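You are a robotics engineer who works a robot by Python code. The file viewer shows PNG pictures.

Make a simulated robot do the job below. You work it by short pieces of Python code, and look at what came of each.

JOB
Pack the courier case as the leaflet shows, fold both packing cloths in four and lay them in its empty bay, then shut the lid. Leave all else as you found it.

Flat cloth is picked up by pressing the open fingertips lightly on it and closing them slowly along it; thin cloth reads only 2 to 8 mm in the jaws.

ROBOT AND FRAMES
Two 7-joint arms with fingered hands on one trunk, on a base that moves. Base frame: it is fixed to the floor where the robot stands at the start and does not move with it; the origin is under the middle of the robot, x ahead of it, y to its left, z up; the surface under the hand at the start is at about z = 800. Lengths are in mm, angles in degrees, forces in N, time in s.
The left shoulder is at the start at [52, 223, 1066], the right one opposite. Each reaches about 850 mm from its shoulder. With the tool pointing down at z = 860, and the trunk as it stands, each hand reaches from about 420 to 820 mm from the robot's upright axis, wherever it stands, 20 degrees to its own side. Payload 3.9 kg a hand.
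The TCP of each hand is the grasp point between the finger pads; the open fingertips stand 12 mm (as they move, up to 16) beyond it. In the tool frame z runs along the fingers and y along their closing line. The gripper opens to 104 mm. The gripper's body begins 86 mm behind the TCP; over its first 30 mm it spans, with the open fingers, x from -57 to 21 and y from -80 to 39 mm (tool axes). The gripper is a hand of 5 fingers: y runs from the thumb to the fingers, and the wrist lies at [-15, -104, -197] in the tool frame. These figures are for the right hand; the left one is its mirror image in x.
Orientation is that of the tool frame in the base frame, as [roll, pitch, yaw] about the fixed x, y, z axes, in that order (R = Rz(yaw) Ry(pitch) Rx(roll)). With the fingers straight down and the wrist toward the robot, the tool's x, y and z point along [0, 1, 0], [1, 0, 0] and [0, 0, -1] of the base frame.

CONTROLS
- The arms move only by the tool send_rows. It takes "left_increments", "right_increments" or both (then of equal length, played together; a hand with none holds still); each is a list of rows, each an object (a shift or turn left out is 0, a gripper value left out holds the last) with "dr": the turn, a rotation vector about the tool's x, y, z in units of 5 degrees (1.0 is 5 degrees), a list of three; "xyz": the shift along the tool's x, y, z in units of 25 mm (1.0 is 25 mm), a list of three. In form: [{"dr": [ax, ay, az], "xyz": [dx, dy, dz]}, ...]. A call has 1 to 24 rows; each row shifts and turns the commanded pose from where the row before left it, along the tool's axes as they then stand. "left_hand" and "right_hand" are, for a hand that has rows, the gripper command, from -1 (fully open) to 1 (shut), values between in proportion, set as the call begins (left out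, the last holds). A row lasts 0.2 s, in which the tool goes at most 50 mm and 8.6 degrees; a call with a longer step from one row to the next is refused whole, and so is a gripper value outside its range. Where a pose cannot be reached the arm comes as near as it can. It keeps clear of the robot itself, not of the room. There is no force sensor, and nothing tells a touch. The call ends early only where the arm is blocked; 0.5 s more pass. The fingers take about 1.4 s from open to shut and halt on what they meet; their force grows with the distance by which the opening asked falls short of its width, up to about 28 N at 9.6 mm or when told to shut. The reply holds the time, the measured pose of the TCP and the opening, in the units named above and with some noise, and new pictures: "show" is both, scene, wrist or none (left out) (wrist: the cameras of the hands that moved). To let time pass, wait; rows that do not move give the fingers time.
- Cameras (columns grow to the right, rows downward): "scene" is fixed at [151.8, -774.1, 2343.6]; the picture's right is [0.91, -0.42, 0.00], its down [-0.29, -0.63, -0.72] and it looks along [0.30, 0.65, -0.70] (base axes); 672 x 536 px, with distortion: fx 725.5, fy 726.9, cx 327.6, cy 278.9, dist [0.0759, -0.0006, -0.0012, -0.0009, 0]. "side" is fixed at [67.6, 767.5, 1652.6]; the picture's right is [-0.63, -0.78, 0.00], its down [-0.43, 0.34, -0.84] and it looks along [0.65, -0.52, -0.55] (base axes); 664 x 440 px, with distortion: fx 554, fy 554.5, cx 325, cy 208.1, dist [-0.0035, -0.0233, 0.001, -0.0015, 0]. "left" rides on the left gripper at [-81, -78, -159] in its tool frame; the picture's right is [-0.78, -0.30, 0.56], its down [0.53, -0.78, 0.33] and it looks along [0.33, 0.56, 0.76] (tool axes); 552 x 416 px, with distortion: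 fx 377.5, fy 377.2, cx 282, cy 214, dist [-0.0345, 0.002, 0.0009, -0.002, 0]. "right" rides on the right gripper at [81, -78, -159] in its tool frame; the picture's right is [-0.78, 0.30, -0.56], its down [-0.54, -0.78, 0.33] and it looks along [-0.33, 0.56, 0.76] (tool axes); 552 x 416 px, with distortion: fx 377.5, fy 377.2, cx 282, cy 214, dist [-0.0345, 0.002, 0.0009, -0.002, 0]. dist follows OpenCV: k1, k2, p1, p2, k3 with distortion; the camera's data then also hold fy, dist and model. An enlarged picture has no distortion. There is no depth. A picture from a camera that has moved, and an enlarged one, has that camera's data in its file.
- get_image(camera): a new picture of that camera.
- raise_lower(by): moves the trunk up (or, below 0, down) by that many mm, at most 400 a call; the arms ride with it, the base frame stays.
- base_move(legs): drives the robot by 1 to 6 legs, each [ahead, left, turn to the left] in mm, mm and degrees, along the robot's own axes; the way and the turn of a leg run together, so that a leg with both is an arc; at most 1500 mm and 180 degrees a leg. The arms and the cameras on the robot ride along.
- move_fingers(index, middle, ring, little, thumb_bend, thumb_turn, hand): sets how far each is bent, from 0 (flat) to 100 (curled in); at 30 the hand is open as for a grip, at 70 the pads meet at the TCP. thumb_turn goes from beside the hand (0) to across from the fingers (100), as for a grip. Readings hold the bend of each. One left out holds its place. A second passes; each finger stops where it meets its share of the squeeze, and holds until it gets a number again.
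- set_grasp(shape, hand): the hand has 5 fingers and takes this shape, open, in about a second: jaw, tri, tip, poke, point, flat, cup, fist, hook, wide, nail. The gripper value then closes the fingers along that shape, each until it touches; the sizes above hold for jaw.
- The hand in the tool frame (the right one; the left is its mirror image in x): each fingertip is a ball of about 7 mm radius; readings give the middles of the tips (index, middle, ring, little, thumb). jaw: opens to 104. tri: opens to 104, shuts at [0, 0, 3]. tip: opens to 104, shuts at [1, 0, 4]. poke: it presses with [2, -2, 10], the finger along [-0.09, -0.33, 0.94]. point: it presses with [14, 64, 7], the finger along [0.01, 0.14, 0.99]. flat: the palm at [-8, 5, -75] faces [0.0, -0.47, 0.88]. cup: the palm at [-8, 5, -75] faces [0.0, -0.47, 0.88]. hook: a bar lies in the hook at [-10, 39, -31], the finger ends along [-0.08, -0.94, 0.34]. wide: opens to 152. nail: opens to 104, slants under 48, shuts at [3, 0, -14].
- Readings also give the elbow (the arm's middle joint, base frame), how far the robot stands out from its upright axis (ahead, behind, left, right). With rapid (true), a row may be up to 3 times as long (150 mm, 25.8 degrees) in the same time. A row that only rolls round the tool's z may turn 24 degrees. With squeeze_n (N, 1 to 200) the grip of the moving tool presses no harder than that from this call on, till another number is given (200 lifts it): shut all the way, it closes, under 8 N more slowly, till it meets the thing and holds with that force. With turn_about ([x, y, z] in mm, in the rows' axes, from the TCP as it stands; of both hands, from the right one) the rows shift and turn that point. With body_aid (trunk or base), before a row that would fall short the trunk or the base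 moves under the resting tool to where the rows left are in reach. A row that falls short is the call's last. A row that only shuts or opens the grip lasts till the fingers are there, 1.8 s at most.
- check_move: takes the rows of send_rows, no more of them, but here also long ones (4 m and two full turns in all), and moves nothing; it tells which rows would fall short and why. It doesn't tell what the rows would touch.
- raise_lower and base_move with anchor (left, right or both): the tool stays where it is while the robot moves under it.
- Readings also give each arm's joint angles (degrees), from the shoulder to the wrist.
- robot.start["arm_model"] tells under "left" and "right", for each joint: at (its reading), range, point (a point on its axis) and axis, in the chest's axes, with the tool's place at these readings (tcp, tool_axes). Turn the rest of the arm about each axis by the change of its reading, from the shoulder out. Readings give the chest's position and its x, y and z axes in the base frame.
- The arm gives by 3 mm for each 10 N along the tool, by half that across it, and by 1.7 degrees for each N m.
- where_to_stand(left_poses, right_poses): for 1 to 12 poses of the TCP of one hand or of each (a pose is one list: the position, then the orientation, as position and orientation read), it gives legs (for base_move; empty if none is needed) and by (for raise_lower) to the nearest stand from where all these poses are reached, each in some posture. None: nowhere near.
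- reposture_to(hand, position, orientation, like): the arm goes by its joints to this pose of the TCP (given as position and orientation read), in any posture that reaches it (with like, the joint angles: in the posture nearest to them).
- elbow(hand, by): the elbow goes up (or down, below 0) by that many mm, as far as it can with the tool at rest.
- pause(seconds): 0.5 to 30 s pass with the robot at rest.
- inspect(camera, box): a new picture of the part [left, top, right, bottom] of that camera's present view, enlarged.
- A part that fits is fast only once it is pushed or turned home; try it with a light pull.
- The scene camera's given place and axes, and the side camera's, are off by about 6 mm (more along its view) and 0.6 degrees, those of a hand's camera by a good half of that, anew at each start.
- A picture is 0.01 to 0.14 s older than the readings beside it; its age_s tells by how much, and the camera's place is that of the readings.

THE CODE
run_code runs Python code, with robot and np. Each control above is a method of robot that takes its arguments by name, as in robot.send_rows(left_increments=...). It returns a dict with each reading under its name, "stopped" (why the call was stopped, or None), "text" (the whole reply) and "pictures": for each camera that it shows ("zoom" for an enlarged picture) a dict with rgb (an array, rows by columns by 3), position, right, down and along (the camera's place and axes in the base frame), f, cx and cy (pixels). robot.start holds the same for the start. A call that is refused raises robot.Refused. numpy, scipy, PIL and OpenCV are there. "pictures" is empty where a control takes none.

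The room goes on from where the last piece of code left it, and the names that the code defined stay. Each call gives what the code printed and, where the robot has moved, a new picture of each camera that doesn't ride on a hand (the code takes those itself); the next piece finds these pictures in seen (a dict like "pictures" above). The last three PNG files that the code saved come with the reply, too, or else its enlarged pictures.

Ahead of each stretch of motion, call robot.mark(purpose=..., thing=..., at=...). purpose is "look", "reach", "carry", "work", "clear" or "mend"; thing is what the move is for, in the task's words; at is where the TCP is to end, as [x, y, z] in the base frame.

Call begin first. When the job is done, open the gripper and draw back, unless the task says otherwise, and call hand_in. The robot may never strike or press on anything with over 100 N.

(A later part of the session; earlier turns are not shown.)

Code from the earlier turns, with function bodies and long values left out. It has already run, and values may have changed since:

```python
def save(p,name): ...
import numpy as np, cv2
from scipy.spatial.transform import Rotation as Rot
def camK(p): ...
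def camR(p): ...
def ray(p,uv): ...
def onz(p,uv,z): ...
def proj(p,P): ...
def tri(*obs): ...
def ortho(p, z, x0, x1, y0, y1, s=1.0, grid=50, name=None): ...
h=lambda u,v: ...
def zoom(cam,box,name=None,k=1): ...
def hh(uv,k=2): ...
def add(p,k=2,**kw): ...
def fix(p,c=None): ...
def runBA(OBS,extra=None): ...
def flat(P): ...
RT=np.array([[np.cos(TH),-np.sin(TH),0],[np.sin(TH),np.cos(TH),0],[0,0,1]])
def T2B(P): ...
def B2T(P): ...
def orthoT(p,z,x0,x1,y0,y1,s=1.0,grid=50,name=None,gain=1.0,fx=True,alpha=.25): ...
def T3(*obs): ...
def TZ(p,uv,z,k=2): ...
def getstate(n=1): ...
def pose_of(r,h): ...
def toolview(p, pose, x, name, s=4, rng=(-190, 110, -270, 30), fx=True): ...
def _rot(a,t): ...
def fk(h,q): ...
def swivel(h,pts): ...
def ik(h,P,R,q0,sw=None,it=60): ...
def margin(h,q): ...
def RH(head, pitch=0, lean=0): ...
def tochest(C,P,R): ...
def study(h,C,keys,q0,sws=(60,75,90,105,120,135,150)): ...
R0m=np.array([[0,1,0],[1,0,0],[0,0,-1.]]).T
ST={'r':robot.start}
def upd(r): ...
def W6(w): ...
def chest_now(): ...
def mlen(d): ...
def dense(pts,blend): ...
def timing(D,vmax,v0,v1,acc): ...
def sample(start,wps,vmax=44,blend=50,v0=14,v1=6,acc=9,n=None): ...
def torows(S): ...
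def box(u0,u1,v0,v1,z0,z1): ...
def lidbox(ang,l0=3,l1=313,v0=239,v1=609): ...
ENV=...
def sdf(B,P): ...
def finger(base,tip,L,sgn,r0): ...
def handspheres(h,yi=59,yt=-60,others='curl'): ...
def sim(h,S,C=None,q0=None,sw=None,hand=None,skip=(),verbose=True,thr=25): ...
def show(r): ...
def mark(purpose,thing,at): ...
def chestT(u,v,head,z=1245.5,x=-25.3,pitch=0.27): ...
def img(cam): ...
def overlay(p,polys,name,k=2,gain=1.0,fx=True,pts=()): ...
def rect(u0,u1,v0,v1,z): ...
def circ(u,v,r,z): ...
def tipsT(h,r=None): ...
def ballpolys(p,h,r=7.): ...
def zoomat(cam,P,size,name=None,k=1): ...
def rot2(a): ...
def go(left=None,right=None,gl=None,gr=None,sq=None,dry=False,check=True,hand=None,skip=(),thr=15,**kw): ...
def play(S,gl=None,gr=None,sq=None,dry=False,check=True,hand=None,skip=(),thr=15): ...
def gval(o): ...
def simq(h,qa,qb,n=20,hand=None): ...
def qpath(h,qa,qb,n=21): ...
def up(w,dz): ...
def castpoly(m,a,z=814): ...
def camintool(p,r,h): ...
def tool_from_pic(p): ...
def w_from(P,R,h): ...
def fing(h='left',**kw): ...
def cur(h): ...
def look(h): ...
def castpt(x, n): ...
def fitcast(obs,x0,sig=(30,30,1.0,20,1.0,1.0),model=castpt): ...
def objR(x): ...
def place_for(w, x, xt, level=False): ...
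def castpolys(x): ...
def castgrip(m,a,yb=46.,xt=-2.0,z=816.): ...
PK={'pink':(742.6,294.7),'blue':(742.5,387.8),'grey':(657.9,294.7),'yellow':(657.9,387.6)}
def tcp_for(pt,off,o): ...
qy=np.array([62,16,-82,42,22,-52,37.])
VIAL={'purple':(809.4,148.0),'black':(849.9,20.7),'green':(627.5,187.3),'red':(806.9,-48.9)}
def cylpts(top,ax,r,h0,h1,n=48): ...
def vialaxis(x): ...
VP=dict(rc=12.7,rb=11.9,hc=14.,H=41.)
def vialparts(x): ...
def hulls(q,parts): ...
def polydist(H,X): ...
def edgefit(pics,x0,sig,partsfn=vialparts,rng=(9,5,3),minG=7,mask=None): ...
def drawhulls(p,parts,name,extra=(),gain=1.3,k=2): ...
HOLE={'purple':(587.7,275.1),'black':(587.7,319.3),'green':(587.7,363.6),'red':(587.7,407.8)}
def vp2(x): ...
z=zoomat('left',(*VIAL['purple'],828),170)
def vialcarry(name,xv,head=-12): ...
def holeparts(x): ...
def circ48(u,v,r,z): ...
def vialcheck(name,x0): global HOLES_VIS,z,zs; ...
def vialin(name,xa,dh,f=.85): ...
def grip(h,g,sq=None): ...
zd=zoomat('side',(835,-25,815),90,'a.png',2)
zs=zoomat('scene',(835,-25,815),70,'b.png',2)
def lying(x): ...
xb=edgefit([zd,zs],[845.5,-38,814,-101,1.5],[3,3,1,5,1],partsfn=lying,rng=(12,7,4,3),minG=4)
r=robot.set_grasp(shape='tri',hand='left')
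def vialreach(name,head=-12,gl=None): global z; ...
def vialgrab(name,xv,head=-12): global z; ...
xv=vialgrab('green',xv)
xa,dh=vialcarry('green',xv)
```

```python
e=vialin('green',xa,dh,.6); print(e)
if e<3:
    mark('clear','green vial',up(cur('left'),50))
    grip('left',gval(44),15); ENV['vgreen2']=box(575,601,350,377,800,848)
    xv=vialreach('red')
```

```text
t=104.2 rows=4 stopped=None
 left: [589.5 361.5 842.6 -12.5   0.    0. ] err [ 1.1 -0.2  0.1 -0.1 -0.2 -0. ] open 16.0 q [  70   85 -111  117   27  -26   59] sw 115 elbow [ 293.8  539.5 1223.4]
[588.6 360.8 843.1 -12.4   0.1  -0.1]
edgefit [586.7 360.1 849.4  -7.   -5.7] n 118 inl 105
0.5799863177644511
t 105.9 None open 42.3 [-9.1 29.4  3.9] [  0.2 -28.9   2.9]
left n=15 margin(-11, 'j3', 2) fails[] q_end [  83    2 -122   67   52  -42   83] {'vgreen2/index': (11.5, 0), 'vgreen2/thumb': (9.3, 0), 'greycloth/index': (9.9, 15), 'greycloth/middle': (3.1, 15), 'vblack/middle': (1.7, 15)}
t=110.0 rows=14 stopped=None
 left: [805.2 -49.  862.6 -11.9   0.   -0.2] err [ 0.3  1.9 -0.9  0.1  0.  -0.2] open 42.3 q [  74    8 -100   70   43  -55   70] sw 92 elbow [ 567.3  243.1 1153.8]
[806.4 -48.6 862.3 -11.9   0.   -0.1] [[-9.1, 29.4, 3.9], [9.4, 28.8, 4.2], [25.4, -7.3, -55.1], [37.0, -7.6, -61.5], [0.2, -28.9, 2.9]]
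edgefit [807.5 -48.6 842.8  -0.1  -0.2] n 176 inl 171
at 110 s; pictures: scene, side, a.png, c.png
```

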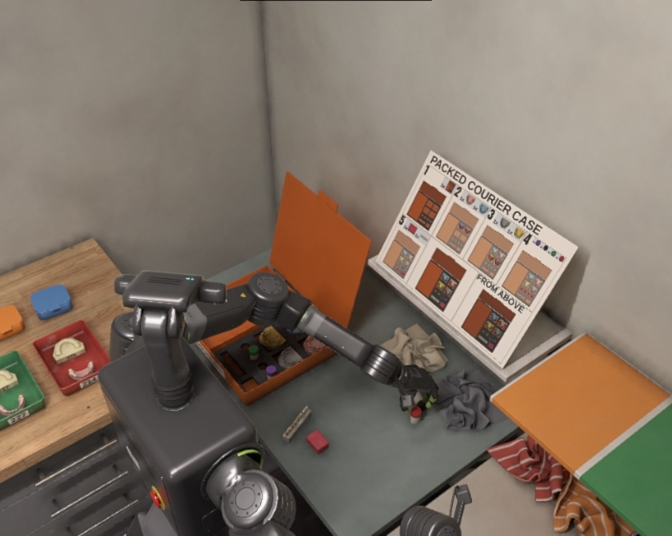

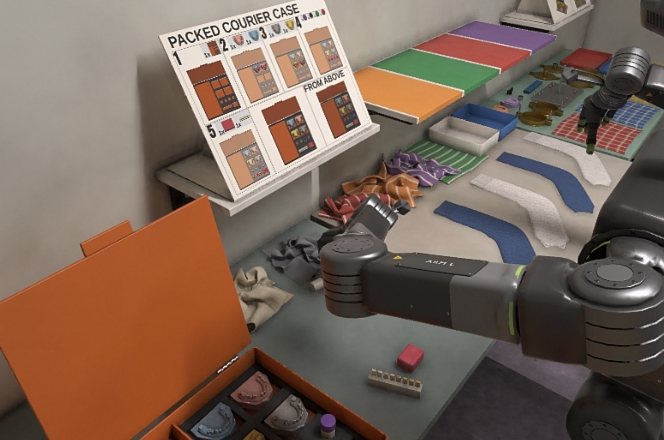

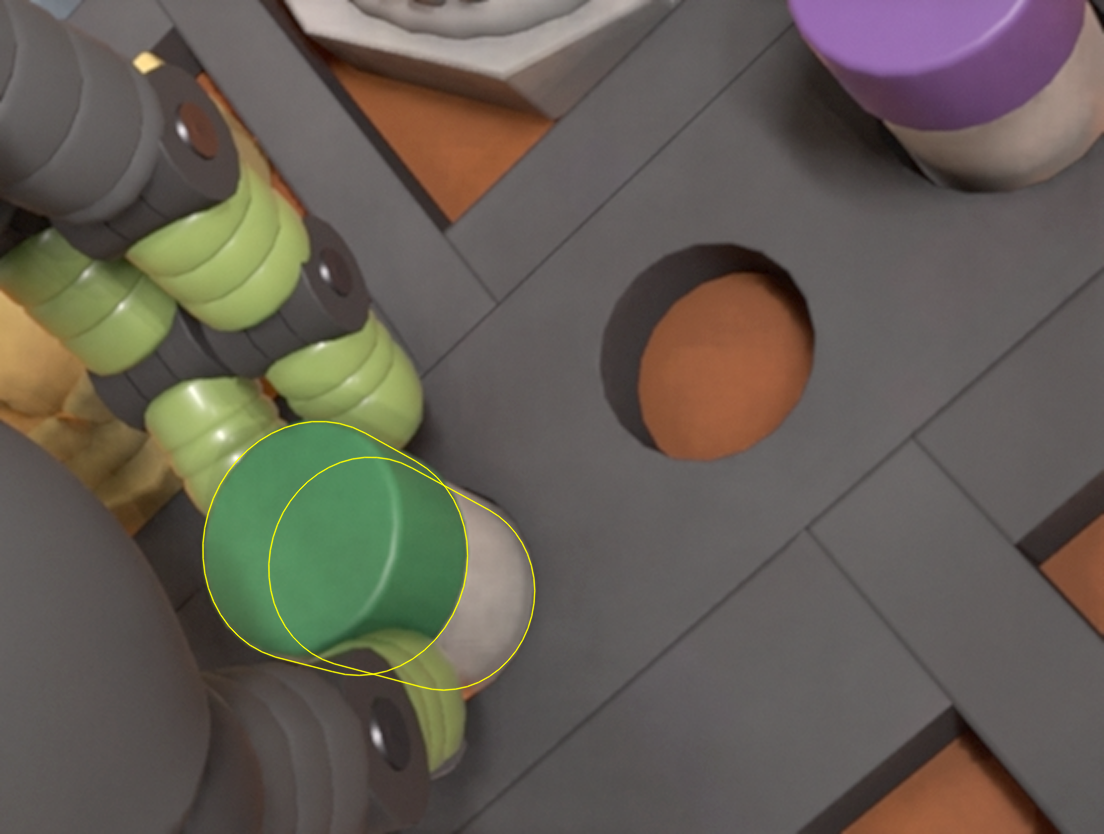

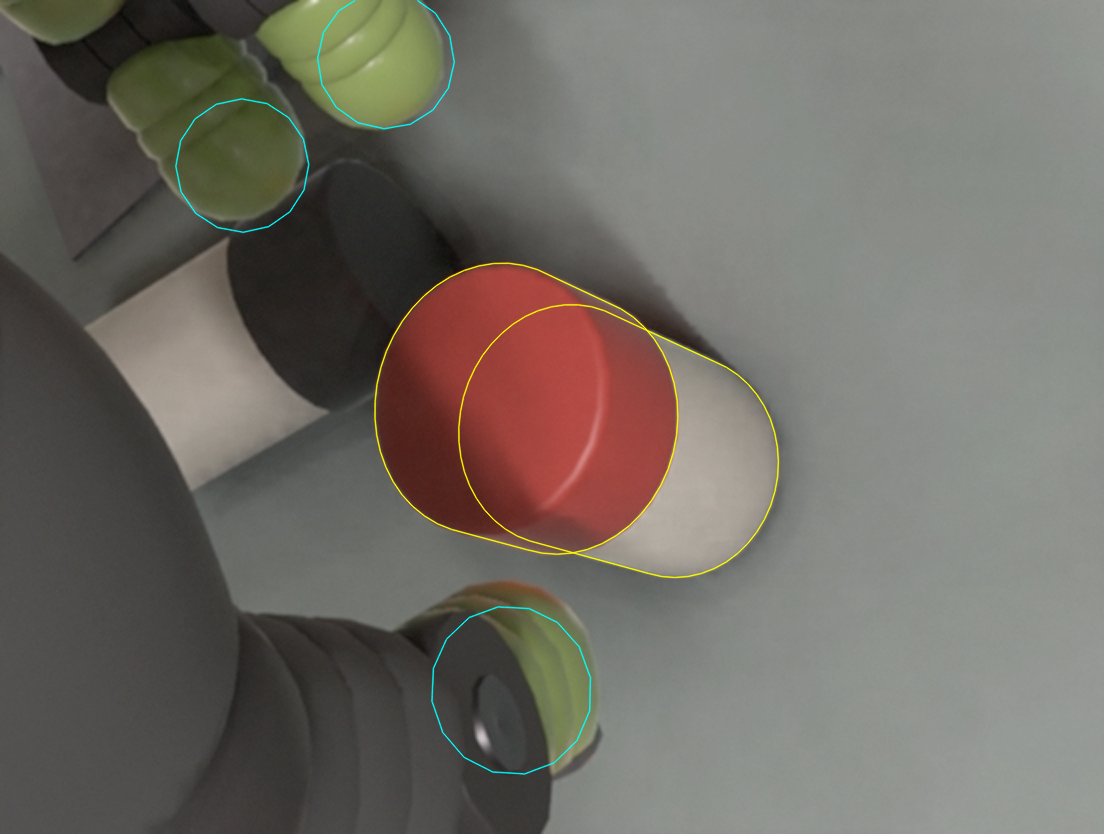

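```python
xv=vialgrab('red',xv,head=-28)
print(ST['r']['left_opening'])
if 14<ST['r']['left_opening']<21 and abs(xv[3])<3 and abs(xv[4])<3: xa,dh=vialcarry('red',xv,head=-15)
```

```text
t=112.1 rows=8 stopped=None
 left: [804.  -48.9 839.  -28.    0.    0. ] err [-1.8 -0.2  0.5  0.   0.   0. ] open 42.3 q [  74   10 -103   67   50  -41   51] sw 95 elbow [ 566.5  252.3 1146.3]
t 113.9 None open 17.8 [-8.7 13.7  3.3] [  0.5 -19.8   2.9]
[[-8.7, 13.7, 3.3], [8.9, 14.9, 3.6], [24.8, -6.9, -60.0], [35.8, -6.7, -66.4], [0.5, -19.8, 2.9]]
[804.5 -49.9 839.2 -27.9   0.   -0.1]
edgefit [805.2 -48.4 842.7  -0.7   0.3] n 189 inl 183
17.8
left n=17 margin(22, 'j1', 15) fails[] q_end [-35  73  10 113  61 -35   8] {}
t=118.6 rows=17 stopped=None
 left: [587.5 406.  865.1 -15.   -0.2   0.1] err [ 0.7 -0.2  1.  -0.  -0.2  0.1] open 17.5 q [  74   91 -110  114   54  -22   28] sw 114 elbow [ 260.2  542.7 1233.2]
[587.1 406.8 865.3 -15.   -0.2   0. ] 17.5
edgefit [587.4 409.4 869.1   0.6  -0.5] n 131 inl 129
edgefit [ 0.6 -0.2] n 41 inl 41
bottom [586.9 409.8 826. ] hole [588.3 407.6] need [ 1.3 -2.2]
edgefit [586.8 409.2 869.1   0.7  -0.5] n 171 inl 162
at 119 s; pictures: scene, side, c.png, a.png, b.png
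```

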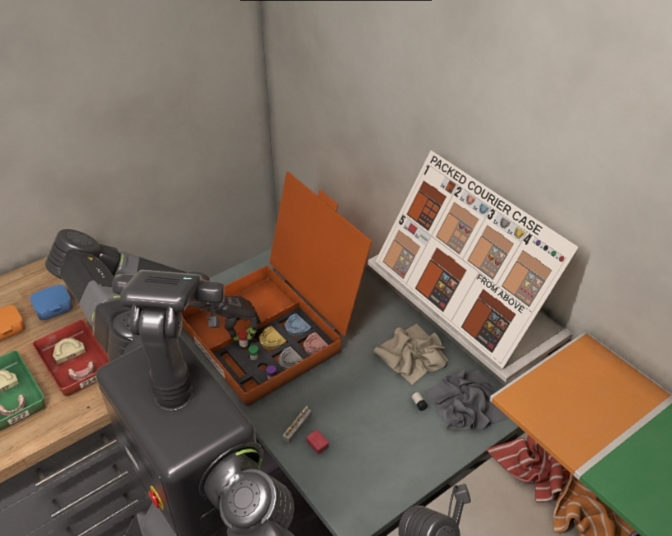

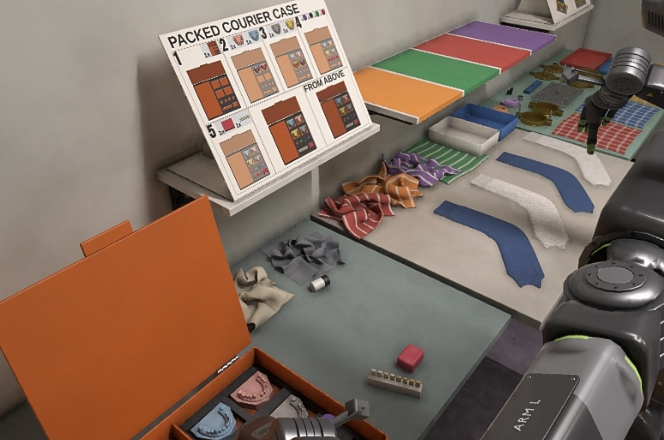

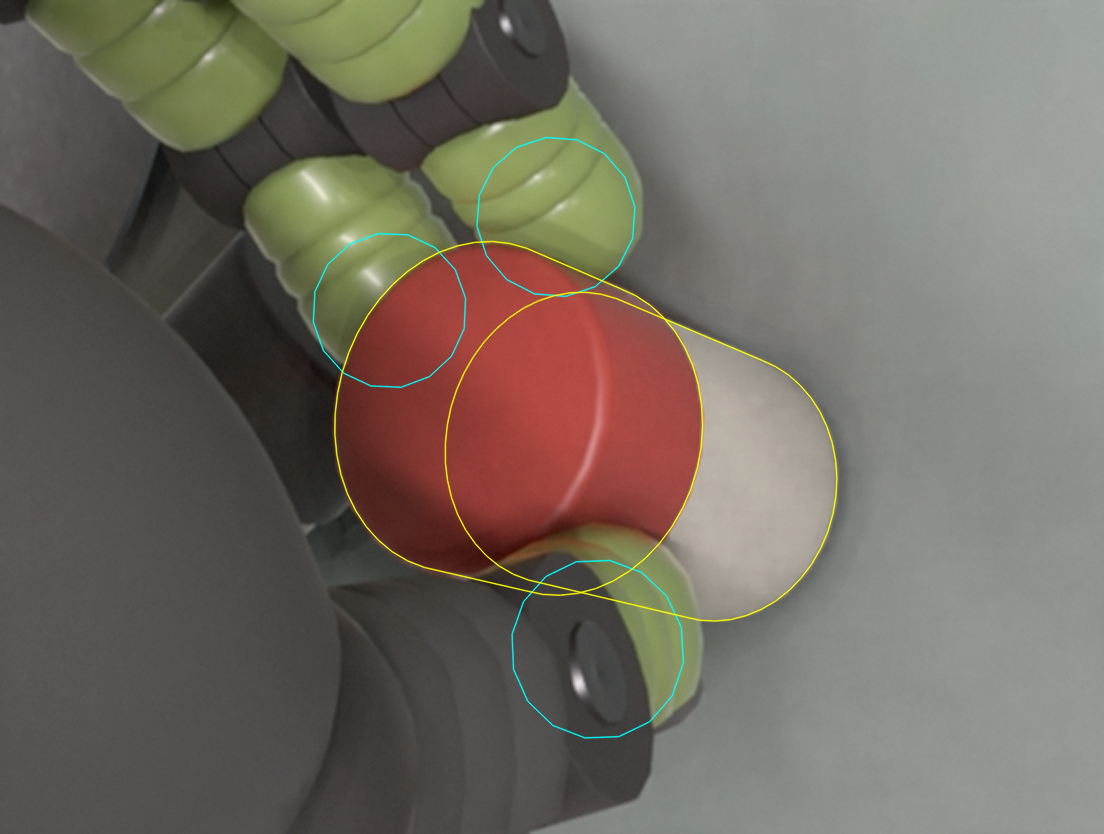

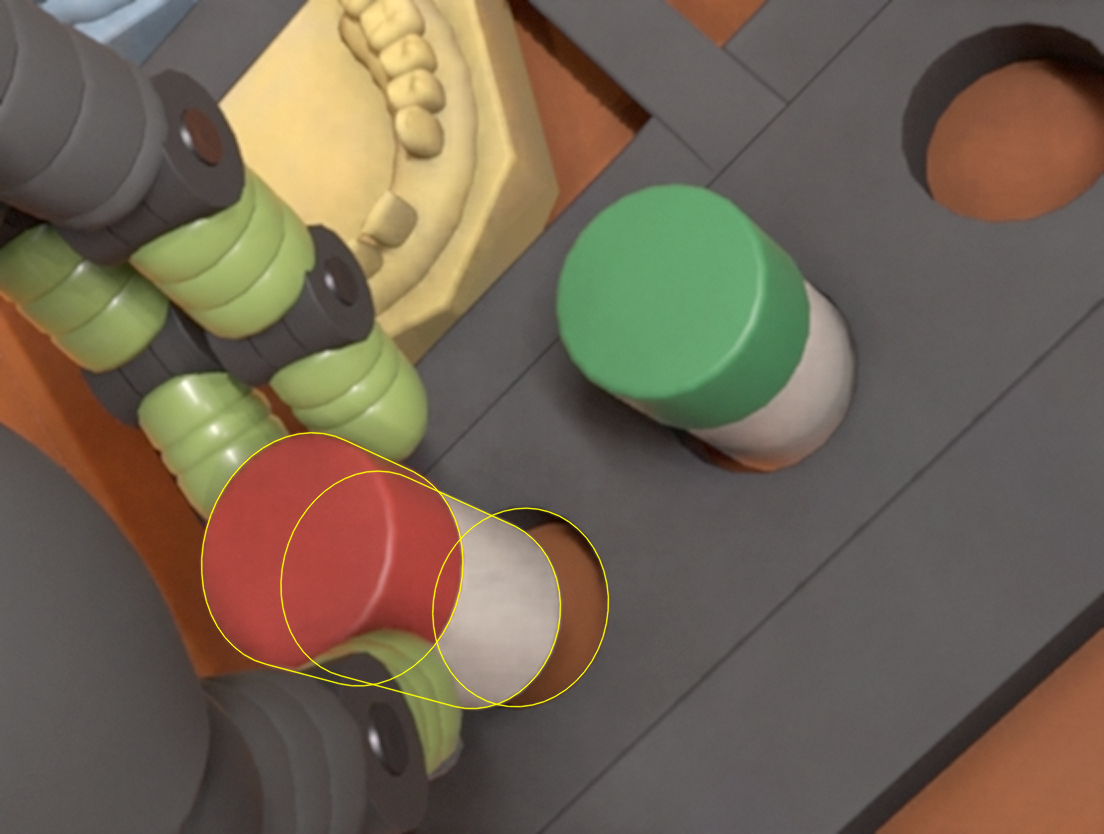

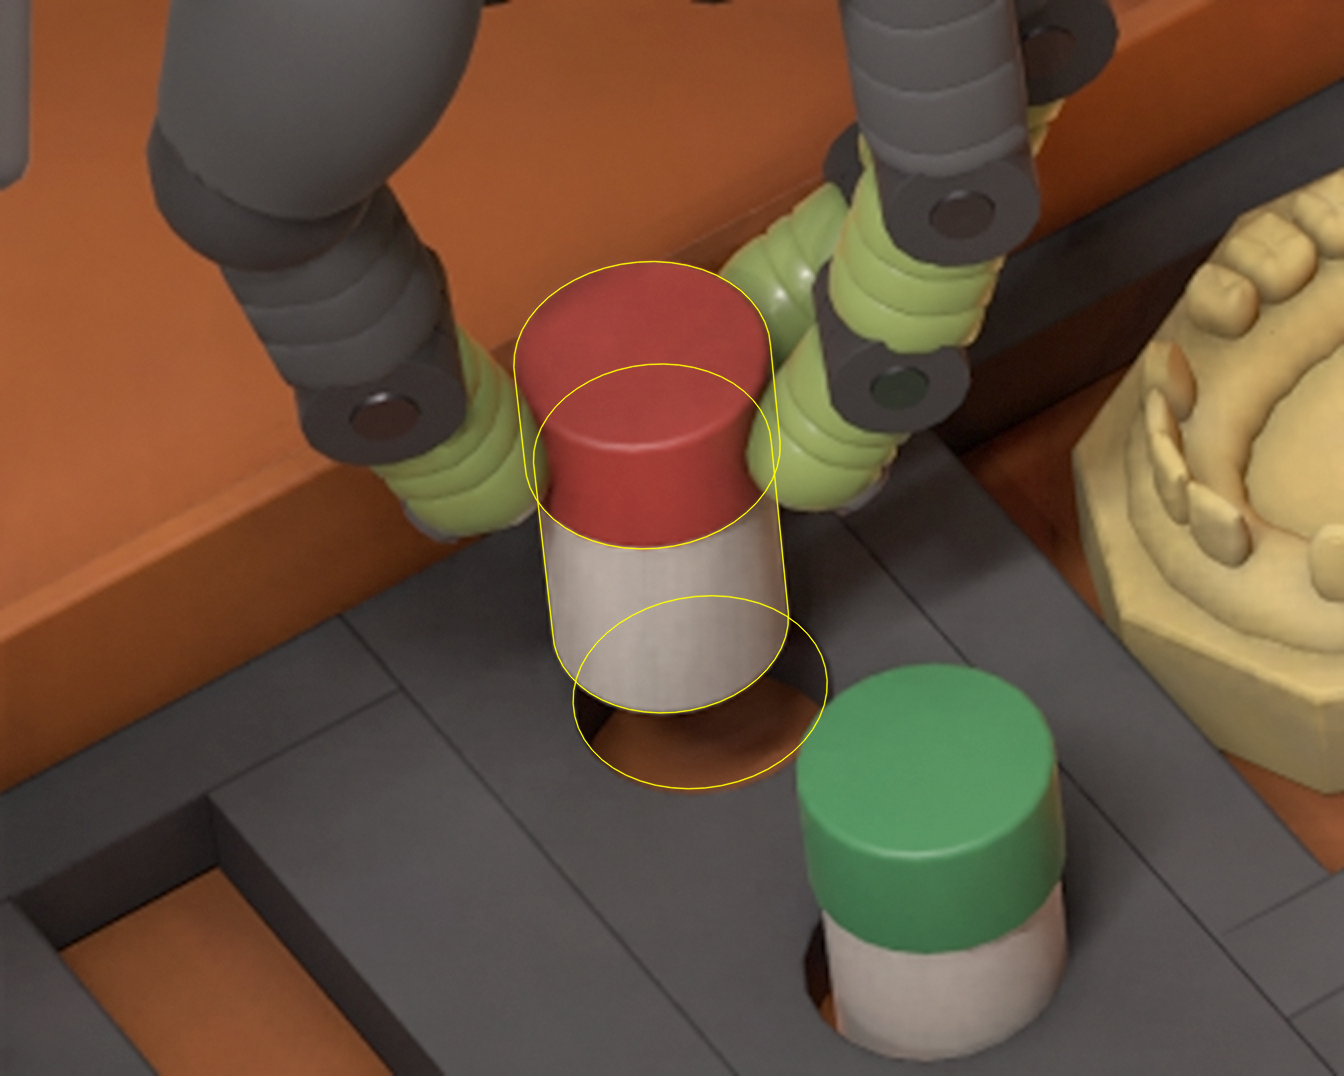

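```python
e=vialin('red',xa,dh+[-0.5,0],.9); print(e)
if e<3:
    mark('clear','red vial',up(cur('left'),50))
    grip('left',gval(44),15); ENV['vred2']=box(575,601,395,421,800,848)
zd=zoomat('side',(850,-20,815),70); zs=zoomat('scene',(850,-20,815),50)
xb=edgefit([zd,zs],xb,[3,3,1,5,1],partsfn=lying,rng=(12,7,4,3),minG=4); drawhulls(zs,lying(xb),'b.png',k=1)
```

```text
t=119.9 rows=4 stopped=None
 left: [588.3 403.2 845.  -15.   -0.1   0.1] err [ 0.5 -1.6  0.8 -0.   0.1  0.1] open 17.7 q [  72   89 -112  112   46  -19   36] sw 117 elbow [ 274.1  540.6 1229.9]
[587.5 403.8 845.3 -14.9  -0.1   0.1]
edgefit [585.7 405.4 850.   -8.7  -5.1] n 120 inl 113
1.102091862172756
t 121.6 None open 43.2 [-8.4 28.6  4. ] [  0.  -29.9   2.8]
edgefit [ 844.   -39.1  813.5 -104.4    2.1] n 330 inl 307
at 122 s; pictures: scene, side, a.png, b.png
```

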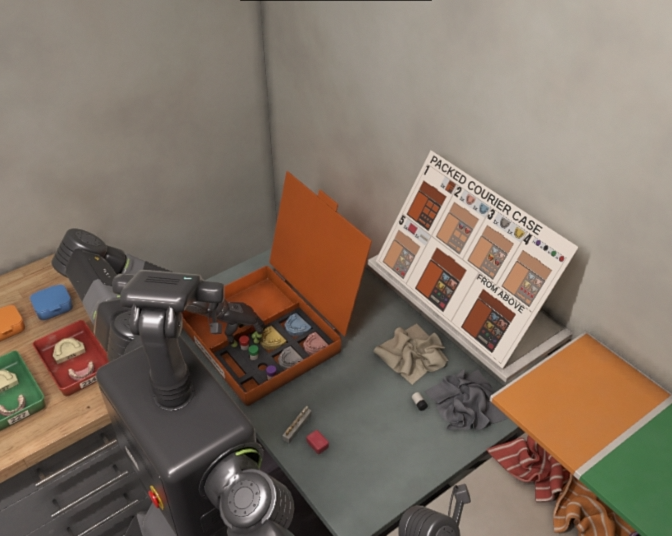

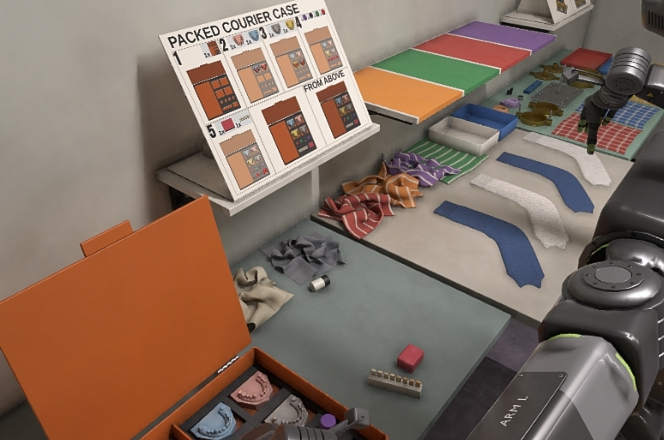

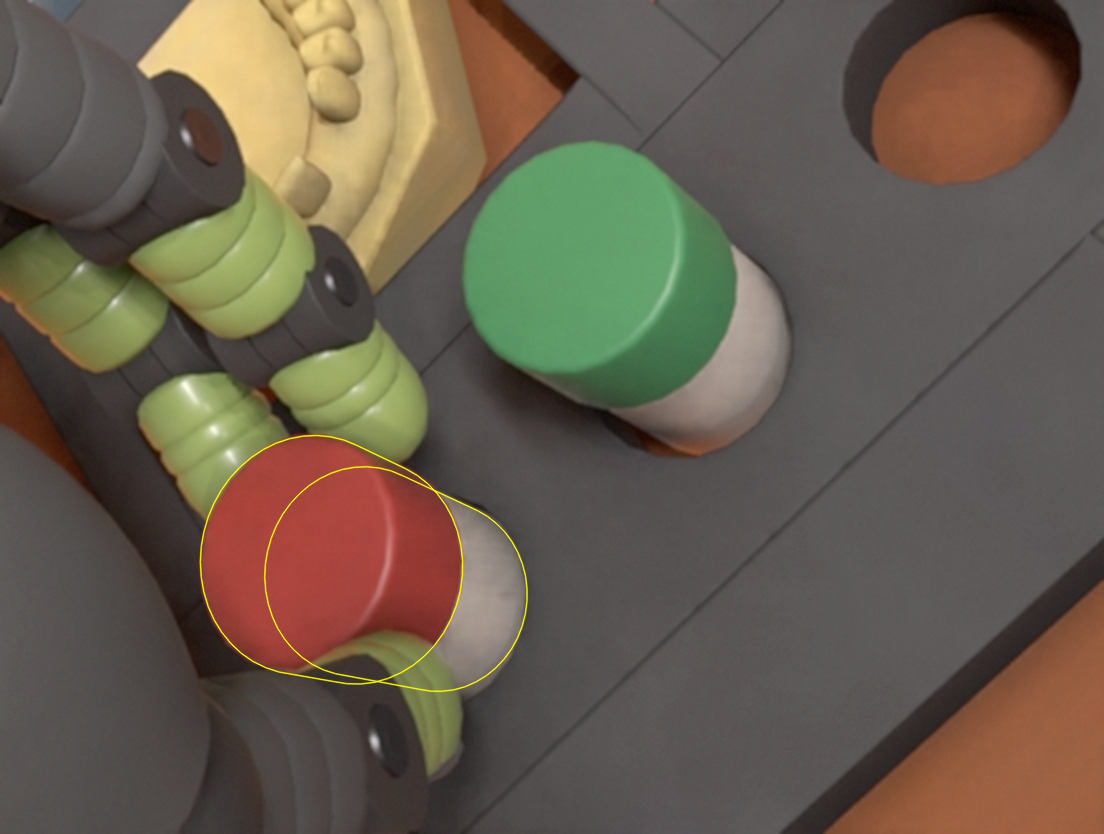

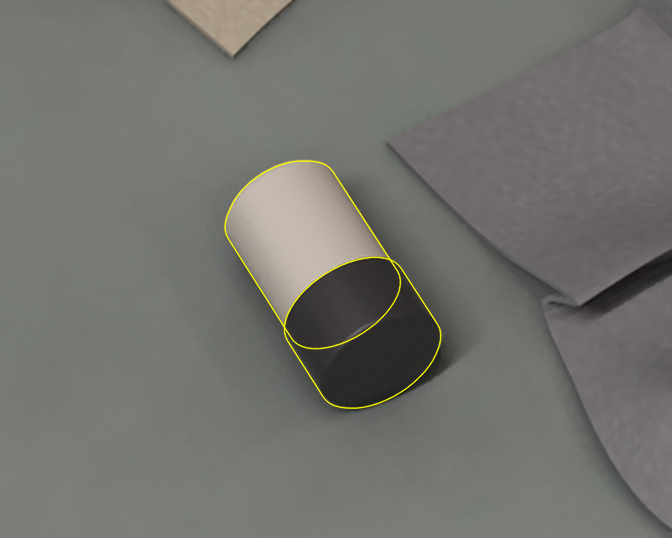

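```python
for n,(a,b) in PK.items(): ENV['cast'+n]=box(a-31,a+31,b-38,b+38,800,830)
dv=np.array([np.cos(np.radians(xb[3])),np.sin(np.radians(xb[3])),0]); cb=np.array(xb[:3])-dv*10.5; cb[2]=815.2
PHI=51; gk=tcp_for(cb,[0.5,0.5,3.7],(xb[3]+90,0,PHI)); print(gk)
zt=np.r_[RH(*gk[3:])[:,2],0,0,0]
for sw in (70,95): sim('left',np.array([up(gk,50),gk]),q0=qy,sw=sw,hand=handspheres('left',26,-26,'tri'),thr=25,skip=('vblack',))
for hd in (-25,-40,-55,-70):
    g=tcp_for([*HOLE['black'],840],[0.5,0,3.7],(hd,0,PHI-2-90))
    print(hd,end=' '); sim('left',np.array([up(g,30),g]),q0=np.array([70,80,-110,120,40,-30,40.]),sw=105,hand=handspheres('left',24,-26,'tri'),thr=10)
```

```text
[845.4 -31.9 817.1 -14.4   0.   51. ]
left n=1 margin(-37, 'j3', 1) fails[1] q_end [  63  -30 -184    4   95  -63   48] {'greycloth/index': (-26.0, 1), 'table/index': (2.1, 1), 'table/thumb': (7.7, 1), 'table/middle': (15.0, 1), 'greycloth/palm': (6.7, 1), 'greycloth/middle': (-22.2, 1), 'greycloth/curled': (16.4, 1)}
left n=1 margin(-5, 'j2', 1) fails[1] q_end [ 51 -28  -2  12 -87 -66  35] {'greycloth/index': (-26.0, 1), 'table/index': (2.1, 1), 'table/thumb': (7.7, 1), 'table/middle': (15.0, 1), 'greycloth/palm': (6.7, 1), 'greycloth/middle': (-22.2, 1), 'greycloth/curled': (16.4, 1)}
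-25 left n=1 margin(21, 'j5', 1) fails[] q_end [ 22  73 -55  86 143 -45 -46] {'foam/middle': (8.3, 1), 'vgreen2/thumb': (8.8, 1), 'vgreen2/curled': (7.4, 1), 'castgrey/middle': (4.9, 1), 'castyellow/curled': (5.9, 1)}
-40 left n=1 margin(21, 'j5', 0) fails[] q_end [ 41  69 -73  76 143 -59 -54] {'foam/middle': (8.3, 1), 'vpurple2/index': (5.2, 1), 'vgreen2/thumb': (1.3, 1), 'castgrey/middle': (4.9, 1), 'castyellow/curled': (4.8, 1)}
-55 left n=1 margin(22, 'j5', 0) fails[] q_end [ 52  62 -83  67 141 -72 -61] {'foam/middle': (8.3, 1), 'vpurple2/index': (1.7, 1), 'vgreen2/thumb': (-2.2, 1), 'castgrey/middle': (5.6, 1), 'castgrey/curled': (8.6, 1), 'castyellow/curled': (4.8, 1)}
-70 left n=1 margin(25, 'j5', 0) fails[] q_end [ 59  55 -90  59 138 -83 -69] {'foam/middle': (8.3, 1), 'vpurple2/index': (-1.6, 1), 'vpurple2/middle': (4.4, 1), 'vgreen2/thumb': (-2.2, 1), 'castgrey/middle': (8.9, 1), 'castgrey/curled': (4.8, 1)}
at 122 s; pictures: none, as the robot has not moved
```

```python
def chest_dz(dz,du=0):
    f=-dz/174.; return chestT(243.7+du,-10.2,0.2,1244+dz,-27.5+41*f,0.3+8.2*f)
for dz in (-90,-130,-170):
  for PHI in (46,51):
    gk=tcp_for(cb,[0.5,0.5,3.7],(xb[3]+90,6,PHI)); C=chest_dz(dz); print(dz,PHI,end=' ')
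    sim('left',np.array([up(gk,50),gk]),C=C,q0=np.array([70,0,-100,60,30,-70,50.]),sw=85,hand=handspheres('left',26,-26,'tri'),thr=5,skip=('vblack','greycloth'))
  g=tcp_for([*HOLE['black'],840],[0.5,0,3.7],(-25,0,-41))
  for sw in (75,105): print('   place',sw,end=' '); sim('left',np.array([up(g,60),g]),C=C,q0=np.array([22,73,-55,86,143,-45,-46.]),sw=sw,hand=handspheres('left',24,-26,'tri'),thr=45,skip=[k for k in ENV if k not in('bench','trays')])
def posel(w): P,R=W6(w); return list(T2B(P))+list(Rot.from_matrix(RT@R).as_euler('xyz',degrees=True))
gk=tcp_for(cb,[0.5,0.5,3.7],(xb[3]+90,6,49))
print(robot.where_to_stand(left_poses=[posel(gk),posel(up(gk,50)),posel(g)])['text'][:500])
```

```text
-90 46 left n=1 margin(15, 'j2', 1) fails[] q_end [ 73  -8 -96  58  13 -86  46] {'table/index': (4.3, 1)}
-90 51 left n=1 margin(12, 'j2', 1) fails[] q_end [ 72 -11 -97  54  10 -87  44] {'table/index': (3.8, 1)}
   place 75 left n=1 margin(37, 'j4', 0) fails[] q_end [-13  65   8 102 115 -62 -19] {'trays/elbow': (-11.0, 1), 'bench/fore': (40.8, 1), 'bench/elbow': (38.0, 1), 'trays/fore': (20.0, 1)}
   place 105 left n=1 margin(17, 'j5', 0) fails[] q_end [  2  87 -27 102 145 -44 -38] {}
-130 46 left n=1 margin(17, 'j2', 1) fails[] q_end [ 78  -6 -93  66  14 -92  44] {'table/index': (4.3, 1)}
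-130 51 left n=1 margin(15, 'j2', 1) fails[] q_end [ 77  -8 -94  63  11 -93  41] {'table/index': (3.8, 1)}
   place 75 left n=1 margin(33, 'j4', 0) fails[] q_end [-19  68  19 107 118 -63 -15] {'trays/fore': (9.7, 1), 'trays/elbow': (-28.4, 1), 'bench/fore': (33.9, 1), 'bench/elbow': (20.6, 1), 'trays/upper': (28.1, 1)}
   place 105 left n=1 margin(13, 'j5', 0) fails[] q_end [ 52  94 -72 107 147 -44 -36] {}
-170 46 left n=1 margin(14, 'j6', 0) fails[] q_end [ 82  -5 -90  72  16 -97  42] {'table/index': (4.3, 1)}
-170 51 left n=1 margin(13, 'j6', 0) fails[] q_end [ 81  -7 -91  70  12 -99  39] {'table/index': (3.8, 1)}
   place 75 left n=1 margin(28, 'j1', 0) fails[] q_end [-27  71  32 111 122 -64 -12] {'bench/elbow': (4.9, 1), 'trays/fore': (2.6, 1), 'trays/elbow': (-44.1, 1), 'trays/upper': (2.1, 1), 'bench/fore': (26.2, 1)}
   place 105 left n=1 margin(9, 'j5', 0) fails[] q_end [ 41 100 -57 111 151 -46 -34] {}
legs: []
by: -300.0
at 122 s; pictures: scene, side
```

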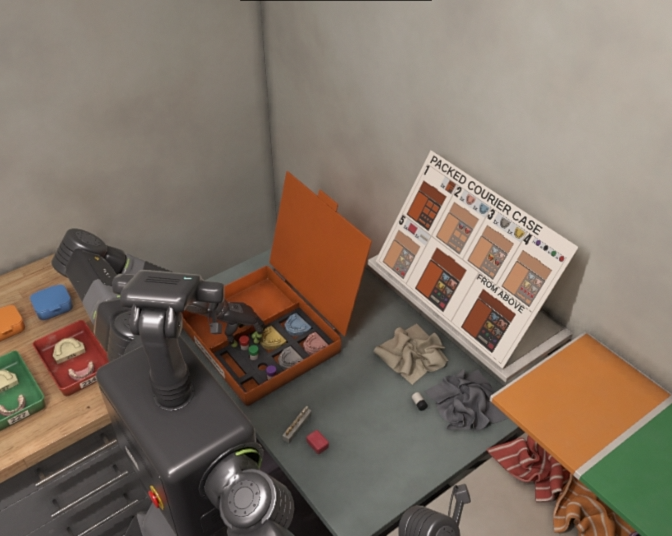

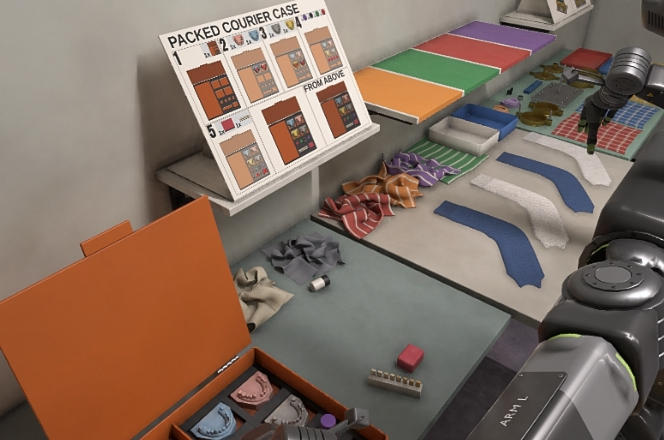

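```python
for dz in (0,-40,-60):
  for PHI,pit in ((46,6),(46,10),(43,12)):
    gk=tcp_for(cb,[0.5,0.5,3.7],(xb[3]+90,pit,PHI)); C=chest_dz(dz); print(dz,PHI,pit,end=' ')
    sim('left',np.array([up(gk,50),gk]),C=C,q0=np.array([70,0,-100,60,30,-70,50.]),sw=80,hand=handspheres('left',26,-26,'tri'),thr=7,skip=('vblack','greycloth'))
gk=tcp_for(cb,[0.5,0.5,3.7],(xb[3]+90,10,46)); print(RH(*gk[3:]).T@dv, RH(*gk[3:])[:,1])
```

```text
0 46 6 left n=1 margin(3, 'j2', 1) fails[] q_end [ 59 -20 -98  26   7 -66  48] {'table/index': (4.3, 1), 'table/thumb': (5.9, 1)}
0 46 10 left n=1 margin(7, 'j2', 1) fails[] q_end [ 59 -16 -99  35   3 -67  51] {'table/index': (5.5, 1), 'table/thumb': (4.6, 1)}
0 43 12 left n=1 margin(11, 'j2', 1) fails[] q_end [ 59 -12 -98  42   2 -67  54] {'table/index': (6.6, 1), 'table/thumb': (3.8, 1)}
-40 46 6 left n=1 margin(10, 'j2', 1) fails[] q_end [ 65 -13 -95  45   8 -77  47] {'table/index': (4.3, 1), 'table/thumb': (5.9, 1)}
-40 46 10 left n=1 margin(13, 'j2', 1) fails[] q_end [ 64 -10 -96  50   4 -77  49] {'table/index': (5.5, 1), 'table/thumb': (4.6, 1)}
-40 43 12 left n=1 margin(16, 'j2', 1) fails[] q_end [ 64  -7 -96  55   4 -76  51] {'table/index': (6.6, 1), 'table/thumb': (3.8, 1)}
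-60 46 6 left n=1 margin(12, 'j2', 1) fails[] q_end [ 67 -11 -94  51   8 -81  46] {'table/index': (4.3, 1), 'table/thumb': (5.9, 1)}
-60 46 10 left n=1 margin(15, 'j2', 1) fails[] q_end [ 66  -8 -95  56   5 -80  47] {'table/index': (5.5, 1), 'table/thumb': (4.6, 1)}
-60 43 12 left n=1 margin(18, 'j2', 1) fails[] q_end [ 66  -5 -94  60   4 -79  50] {'table/index': (6.6, 1), 'table/thumb': (3.8, 1)}
[-0.7  0.1 -0.7] [ 0.9 -0.4  0.1]
at 122 s; pictures: none, as the robot has not moved
```

```python
def o_from(R,hd0):
    a=Rot.from_matrix(R@R0m.T).as_euler('ZXY',degrees=True); return np.array([a[0]+360*np.round((hd0-a[0])/360),-a[2],a[1]])
PHI=46; Rk=Rot.from_rotvec(dv*np.radians(11)).as_matrix()@RH(xb[3]+90,0,PHI); print(Rk[:,1])
ok=o_from(Rk,-14); cb[2]=814.6; gk=tcp_for(cb,[0.5,0,3.7],ok); print(gk)
print('tips z',[(Rk@np.array(t)+gk[:3]).round(1) for t in ([-8.5,26,4],[9,26,4],[0,-26,3],[-8.5,15,4],[9,15,4],[0,-19,4])])
w=cur('left'); wps=[np.r_[w[:2],890,w[3:]],up(gk,75)+[-30,25,0,0,0,-4],up(gk,32)]
kw=dict(vmax=44,v0=16,v1=8,acc=11,blend=40)
go(left=wps+[gk],dry=True,hand={'left':handspheres('left',26,-26,'tri')},thr=8,skip=('vblack','greycloth','foam','vred2'),**kw)
for hd in (-10,-20,-30):
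    g=tcp_for([*HOLE['black'],841],[0.5,0,3.7],(hd,0,PHI+2-90))
    print(hd,end=' '); sim('left',np.array([up(g,30),g]),q0=np.array([22,73,-55,86,143,-45,-46.]),sw=100,hand=handspheres('left',22,-26,'tri'),thr=10)
```

```text
[ 1.  -0.2  0.2]
[845.5 -31.7 816.8  -3.2  15.6  44.9]
tips z [array([871.1, -41.4, 813. ]), array([871.8, -29. , 825.4]), array([821.7, -23.4, 809.8]), array([860.6, -38.7, 810.9]), array([861.3, -26.4, 823.3]), array([828.6, -24.5, 810.4])]
left n=16 margin(-60, 'j2', 16) fails[] q_end [-118  207   46   17   36  -63   64] {'castyellow/middle': (7.9, 0), 'table/index': (6.9, 16), 'table/thumb': (2.2, 16)}
left hand would fall short: row 16 (row 16: the arm would meet the robot's body; short by 13.0 mm and 0.0 degrees; the last pose is in reach with the trunk moved by -100.0 mm; with body_aid the robot looks for a place from which the rows are in reach)
left fingertips at the last pose, as now bent (base frame): [[863.0, 141.0, 814.0], [861.0, 153.0, 826.0], [814.0, 123.0, 872.0], [812.0, 127.0, 885.0], [804.0, 149.0, 809.0]]
-10 left n=1 margin(31, 'j5', 1) fails[] q_end [ -9  72 -23  95 133 -33 -32] {'foam/middle': (9.2, 1), 'vgreen2/curled': (-3.1, 1), 'vred2/curled': (7.6, 1), 'castgrey/middle': (5.5, 1), 'castyellow/curled': (8.4, 1)}
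-20 left n=1 margin(27, 'j5', 1) fails[] q_end [  6  72 -37  88 137 -43 -40] {'foam/middle': (9.2, 1), 'vgreen2/curled': (4.3, 1), 'castgrey/middle': (5.4, 1), 'castyellow/curled': (8.2, 1)}
-30 left n=1 margin(26, 'j5', 0) fails[] q_end [ 21  70 -51  82 138 -53 -46] {'foam/middle': (9.2, 1), 'vpurple2/index': (9.4, 1), 'vgreen2/thumb': (6.3, 1), 'castgrey/middle': (5.4, 1), 'castyellow/curled': (4.7, 1)}
at 122 s; pictures: scene, side
```

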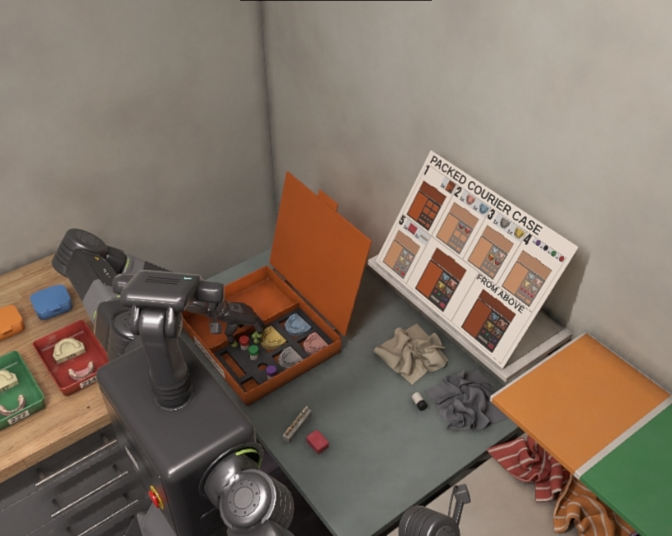

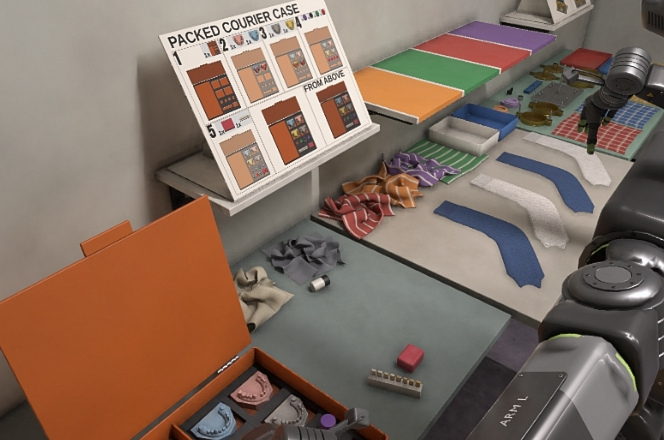

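```python
import inspect as _i
print(cur('left'),cur('right'))
```

```text
[588.1 403.4 844.5 -15.   -0.1   0.1] [ 481.5 -539.1 1099.   -64.8   -0.2    0. ]
at 122 s; pictures: none, as the robot has not moved
```

```python
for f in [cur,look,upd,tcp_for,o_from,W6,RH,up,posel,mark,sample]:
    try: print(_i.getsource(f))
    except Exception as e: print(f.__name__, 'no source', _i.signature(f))
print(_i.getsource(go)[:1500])
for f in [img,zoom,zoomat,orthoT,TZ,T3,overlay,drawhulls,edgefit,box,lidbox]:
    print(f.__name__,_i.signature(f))
print({k:None for k in ENV}.keys())
p=img('scene'); q=img('side')
from PIL import Image
Image.fromarray(p['rgb']).resize((1344,1072)).save('a.png'); Image.fromarray(q['rgb']).resize((1328,880)).save('b.png')
```

```text
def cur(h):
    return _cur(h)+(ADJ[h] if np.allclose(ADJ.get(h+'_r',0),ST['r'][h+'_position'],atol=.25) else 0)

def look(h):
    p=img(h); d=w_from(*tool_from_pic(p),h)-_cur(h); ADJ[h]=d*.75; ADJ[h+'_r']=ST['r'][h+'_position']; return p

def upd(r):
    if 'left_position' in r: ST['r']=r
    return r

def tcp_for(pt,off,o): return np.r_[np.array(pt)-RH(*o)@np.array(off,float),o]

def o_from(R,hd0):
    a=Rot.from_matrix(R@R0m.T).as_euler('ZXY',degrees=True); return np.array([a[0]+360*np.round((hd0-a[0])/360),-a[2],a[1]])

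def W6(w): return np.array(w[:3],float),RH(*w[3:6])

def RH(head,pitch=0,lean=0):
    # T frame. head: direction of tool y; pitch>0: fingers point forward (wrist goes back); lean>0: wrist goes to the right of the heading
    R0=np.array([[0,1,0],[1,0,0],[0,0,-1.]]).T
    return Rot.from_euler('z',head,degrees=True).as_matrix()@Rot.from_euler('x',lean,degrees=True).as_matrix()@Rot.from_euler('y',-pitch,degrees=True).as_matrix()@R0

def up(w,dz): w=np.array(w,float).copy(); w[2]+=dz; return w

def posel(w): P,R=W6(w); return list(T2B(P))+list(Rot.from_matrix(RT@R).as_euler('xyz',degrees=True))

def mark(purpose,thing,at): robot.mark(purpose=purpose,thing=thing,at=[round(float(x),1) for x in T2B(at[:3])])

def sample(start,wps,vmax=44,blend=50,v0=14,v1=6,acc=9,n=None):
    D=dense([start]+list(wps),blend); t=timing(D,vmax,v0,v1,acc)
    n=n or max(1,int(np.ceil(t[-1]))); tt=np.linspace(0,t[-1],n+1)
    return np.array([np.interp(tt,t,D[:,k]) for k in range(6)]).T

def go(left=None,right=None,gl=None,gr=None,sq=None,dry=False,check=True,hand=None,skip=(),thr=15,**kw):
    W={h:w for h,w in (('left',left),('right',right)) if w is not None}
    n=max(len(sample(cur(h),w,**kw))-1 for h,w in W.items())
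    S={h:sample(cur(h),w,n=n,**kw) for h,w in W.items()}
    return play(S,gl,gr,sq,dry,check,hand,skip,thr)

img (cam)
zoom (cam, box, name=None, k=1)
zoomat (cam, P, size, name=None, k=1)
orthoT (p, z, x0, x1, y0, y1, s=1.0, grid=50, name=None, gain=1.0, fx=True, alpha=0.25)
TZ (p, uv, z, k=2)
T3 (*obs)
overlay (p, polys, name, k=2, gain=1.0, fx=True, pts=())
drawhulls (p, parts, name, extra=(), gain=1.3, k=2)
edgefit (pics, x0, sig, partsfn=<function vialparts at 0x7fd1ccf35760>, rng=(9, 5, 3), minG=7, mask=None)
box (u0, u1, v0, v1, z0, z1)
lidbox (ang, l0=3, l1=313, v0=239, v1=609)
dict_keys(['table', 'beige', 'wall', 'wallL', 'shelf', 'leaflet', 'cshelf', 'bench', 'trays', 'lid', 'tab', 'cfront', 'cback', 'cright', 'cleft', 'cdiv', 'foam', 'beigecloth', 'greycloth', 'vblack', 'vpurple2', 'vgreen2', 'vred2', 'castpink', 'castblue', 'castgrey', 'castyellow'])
at 122 s; pictures: a.png, b.png
```

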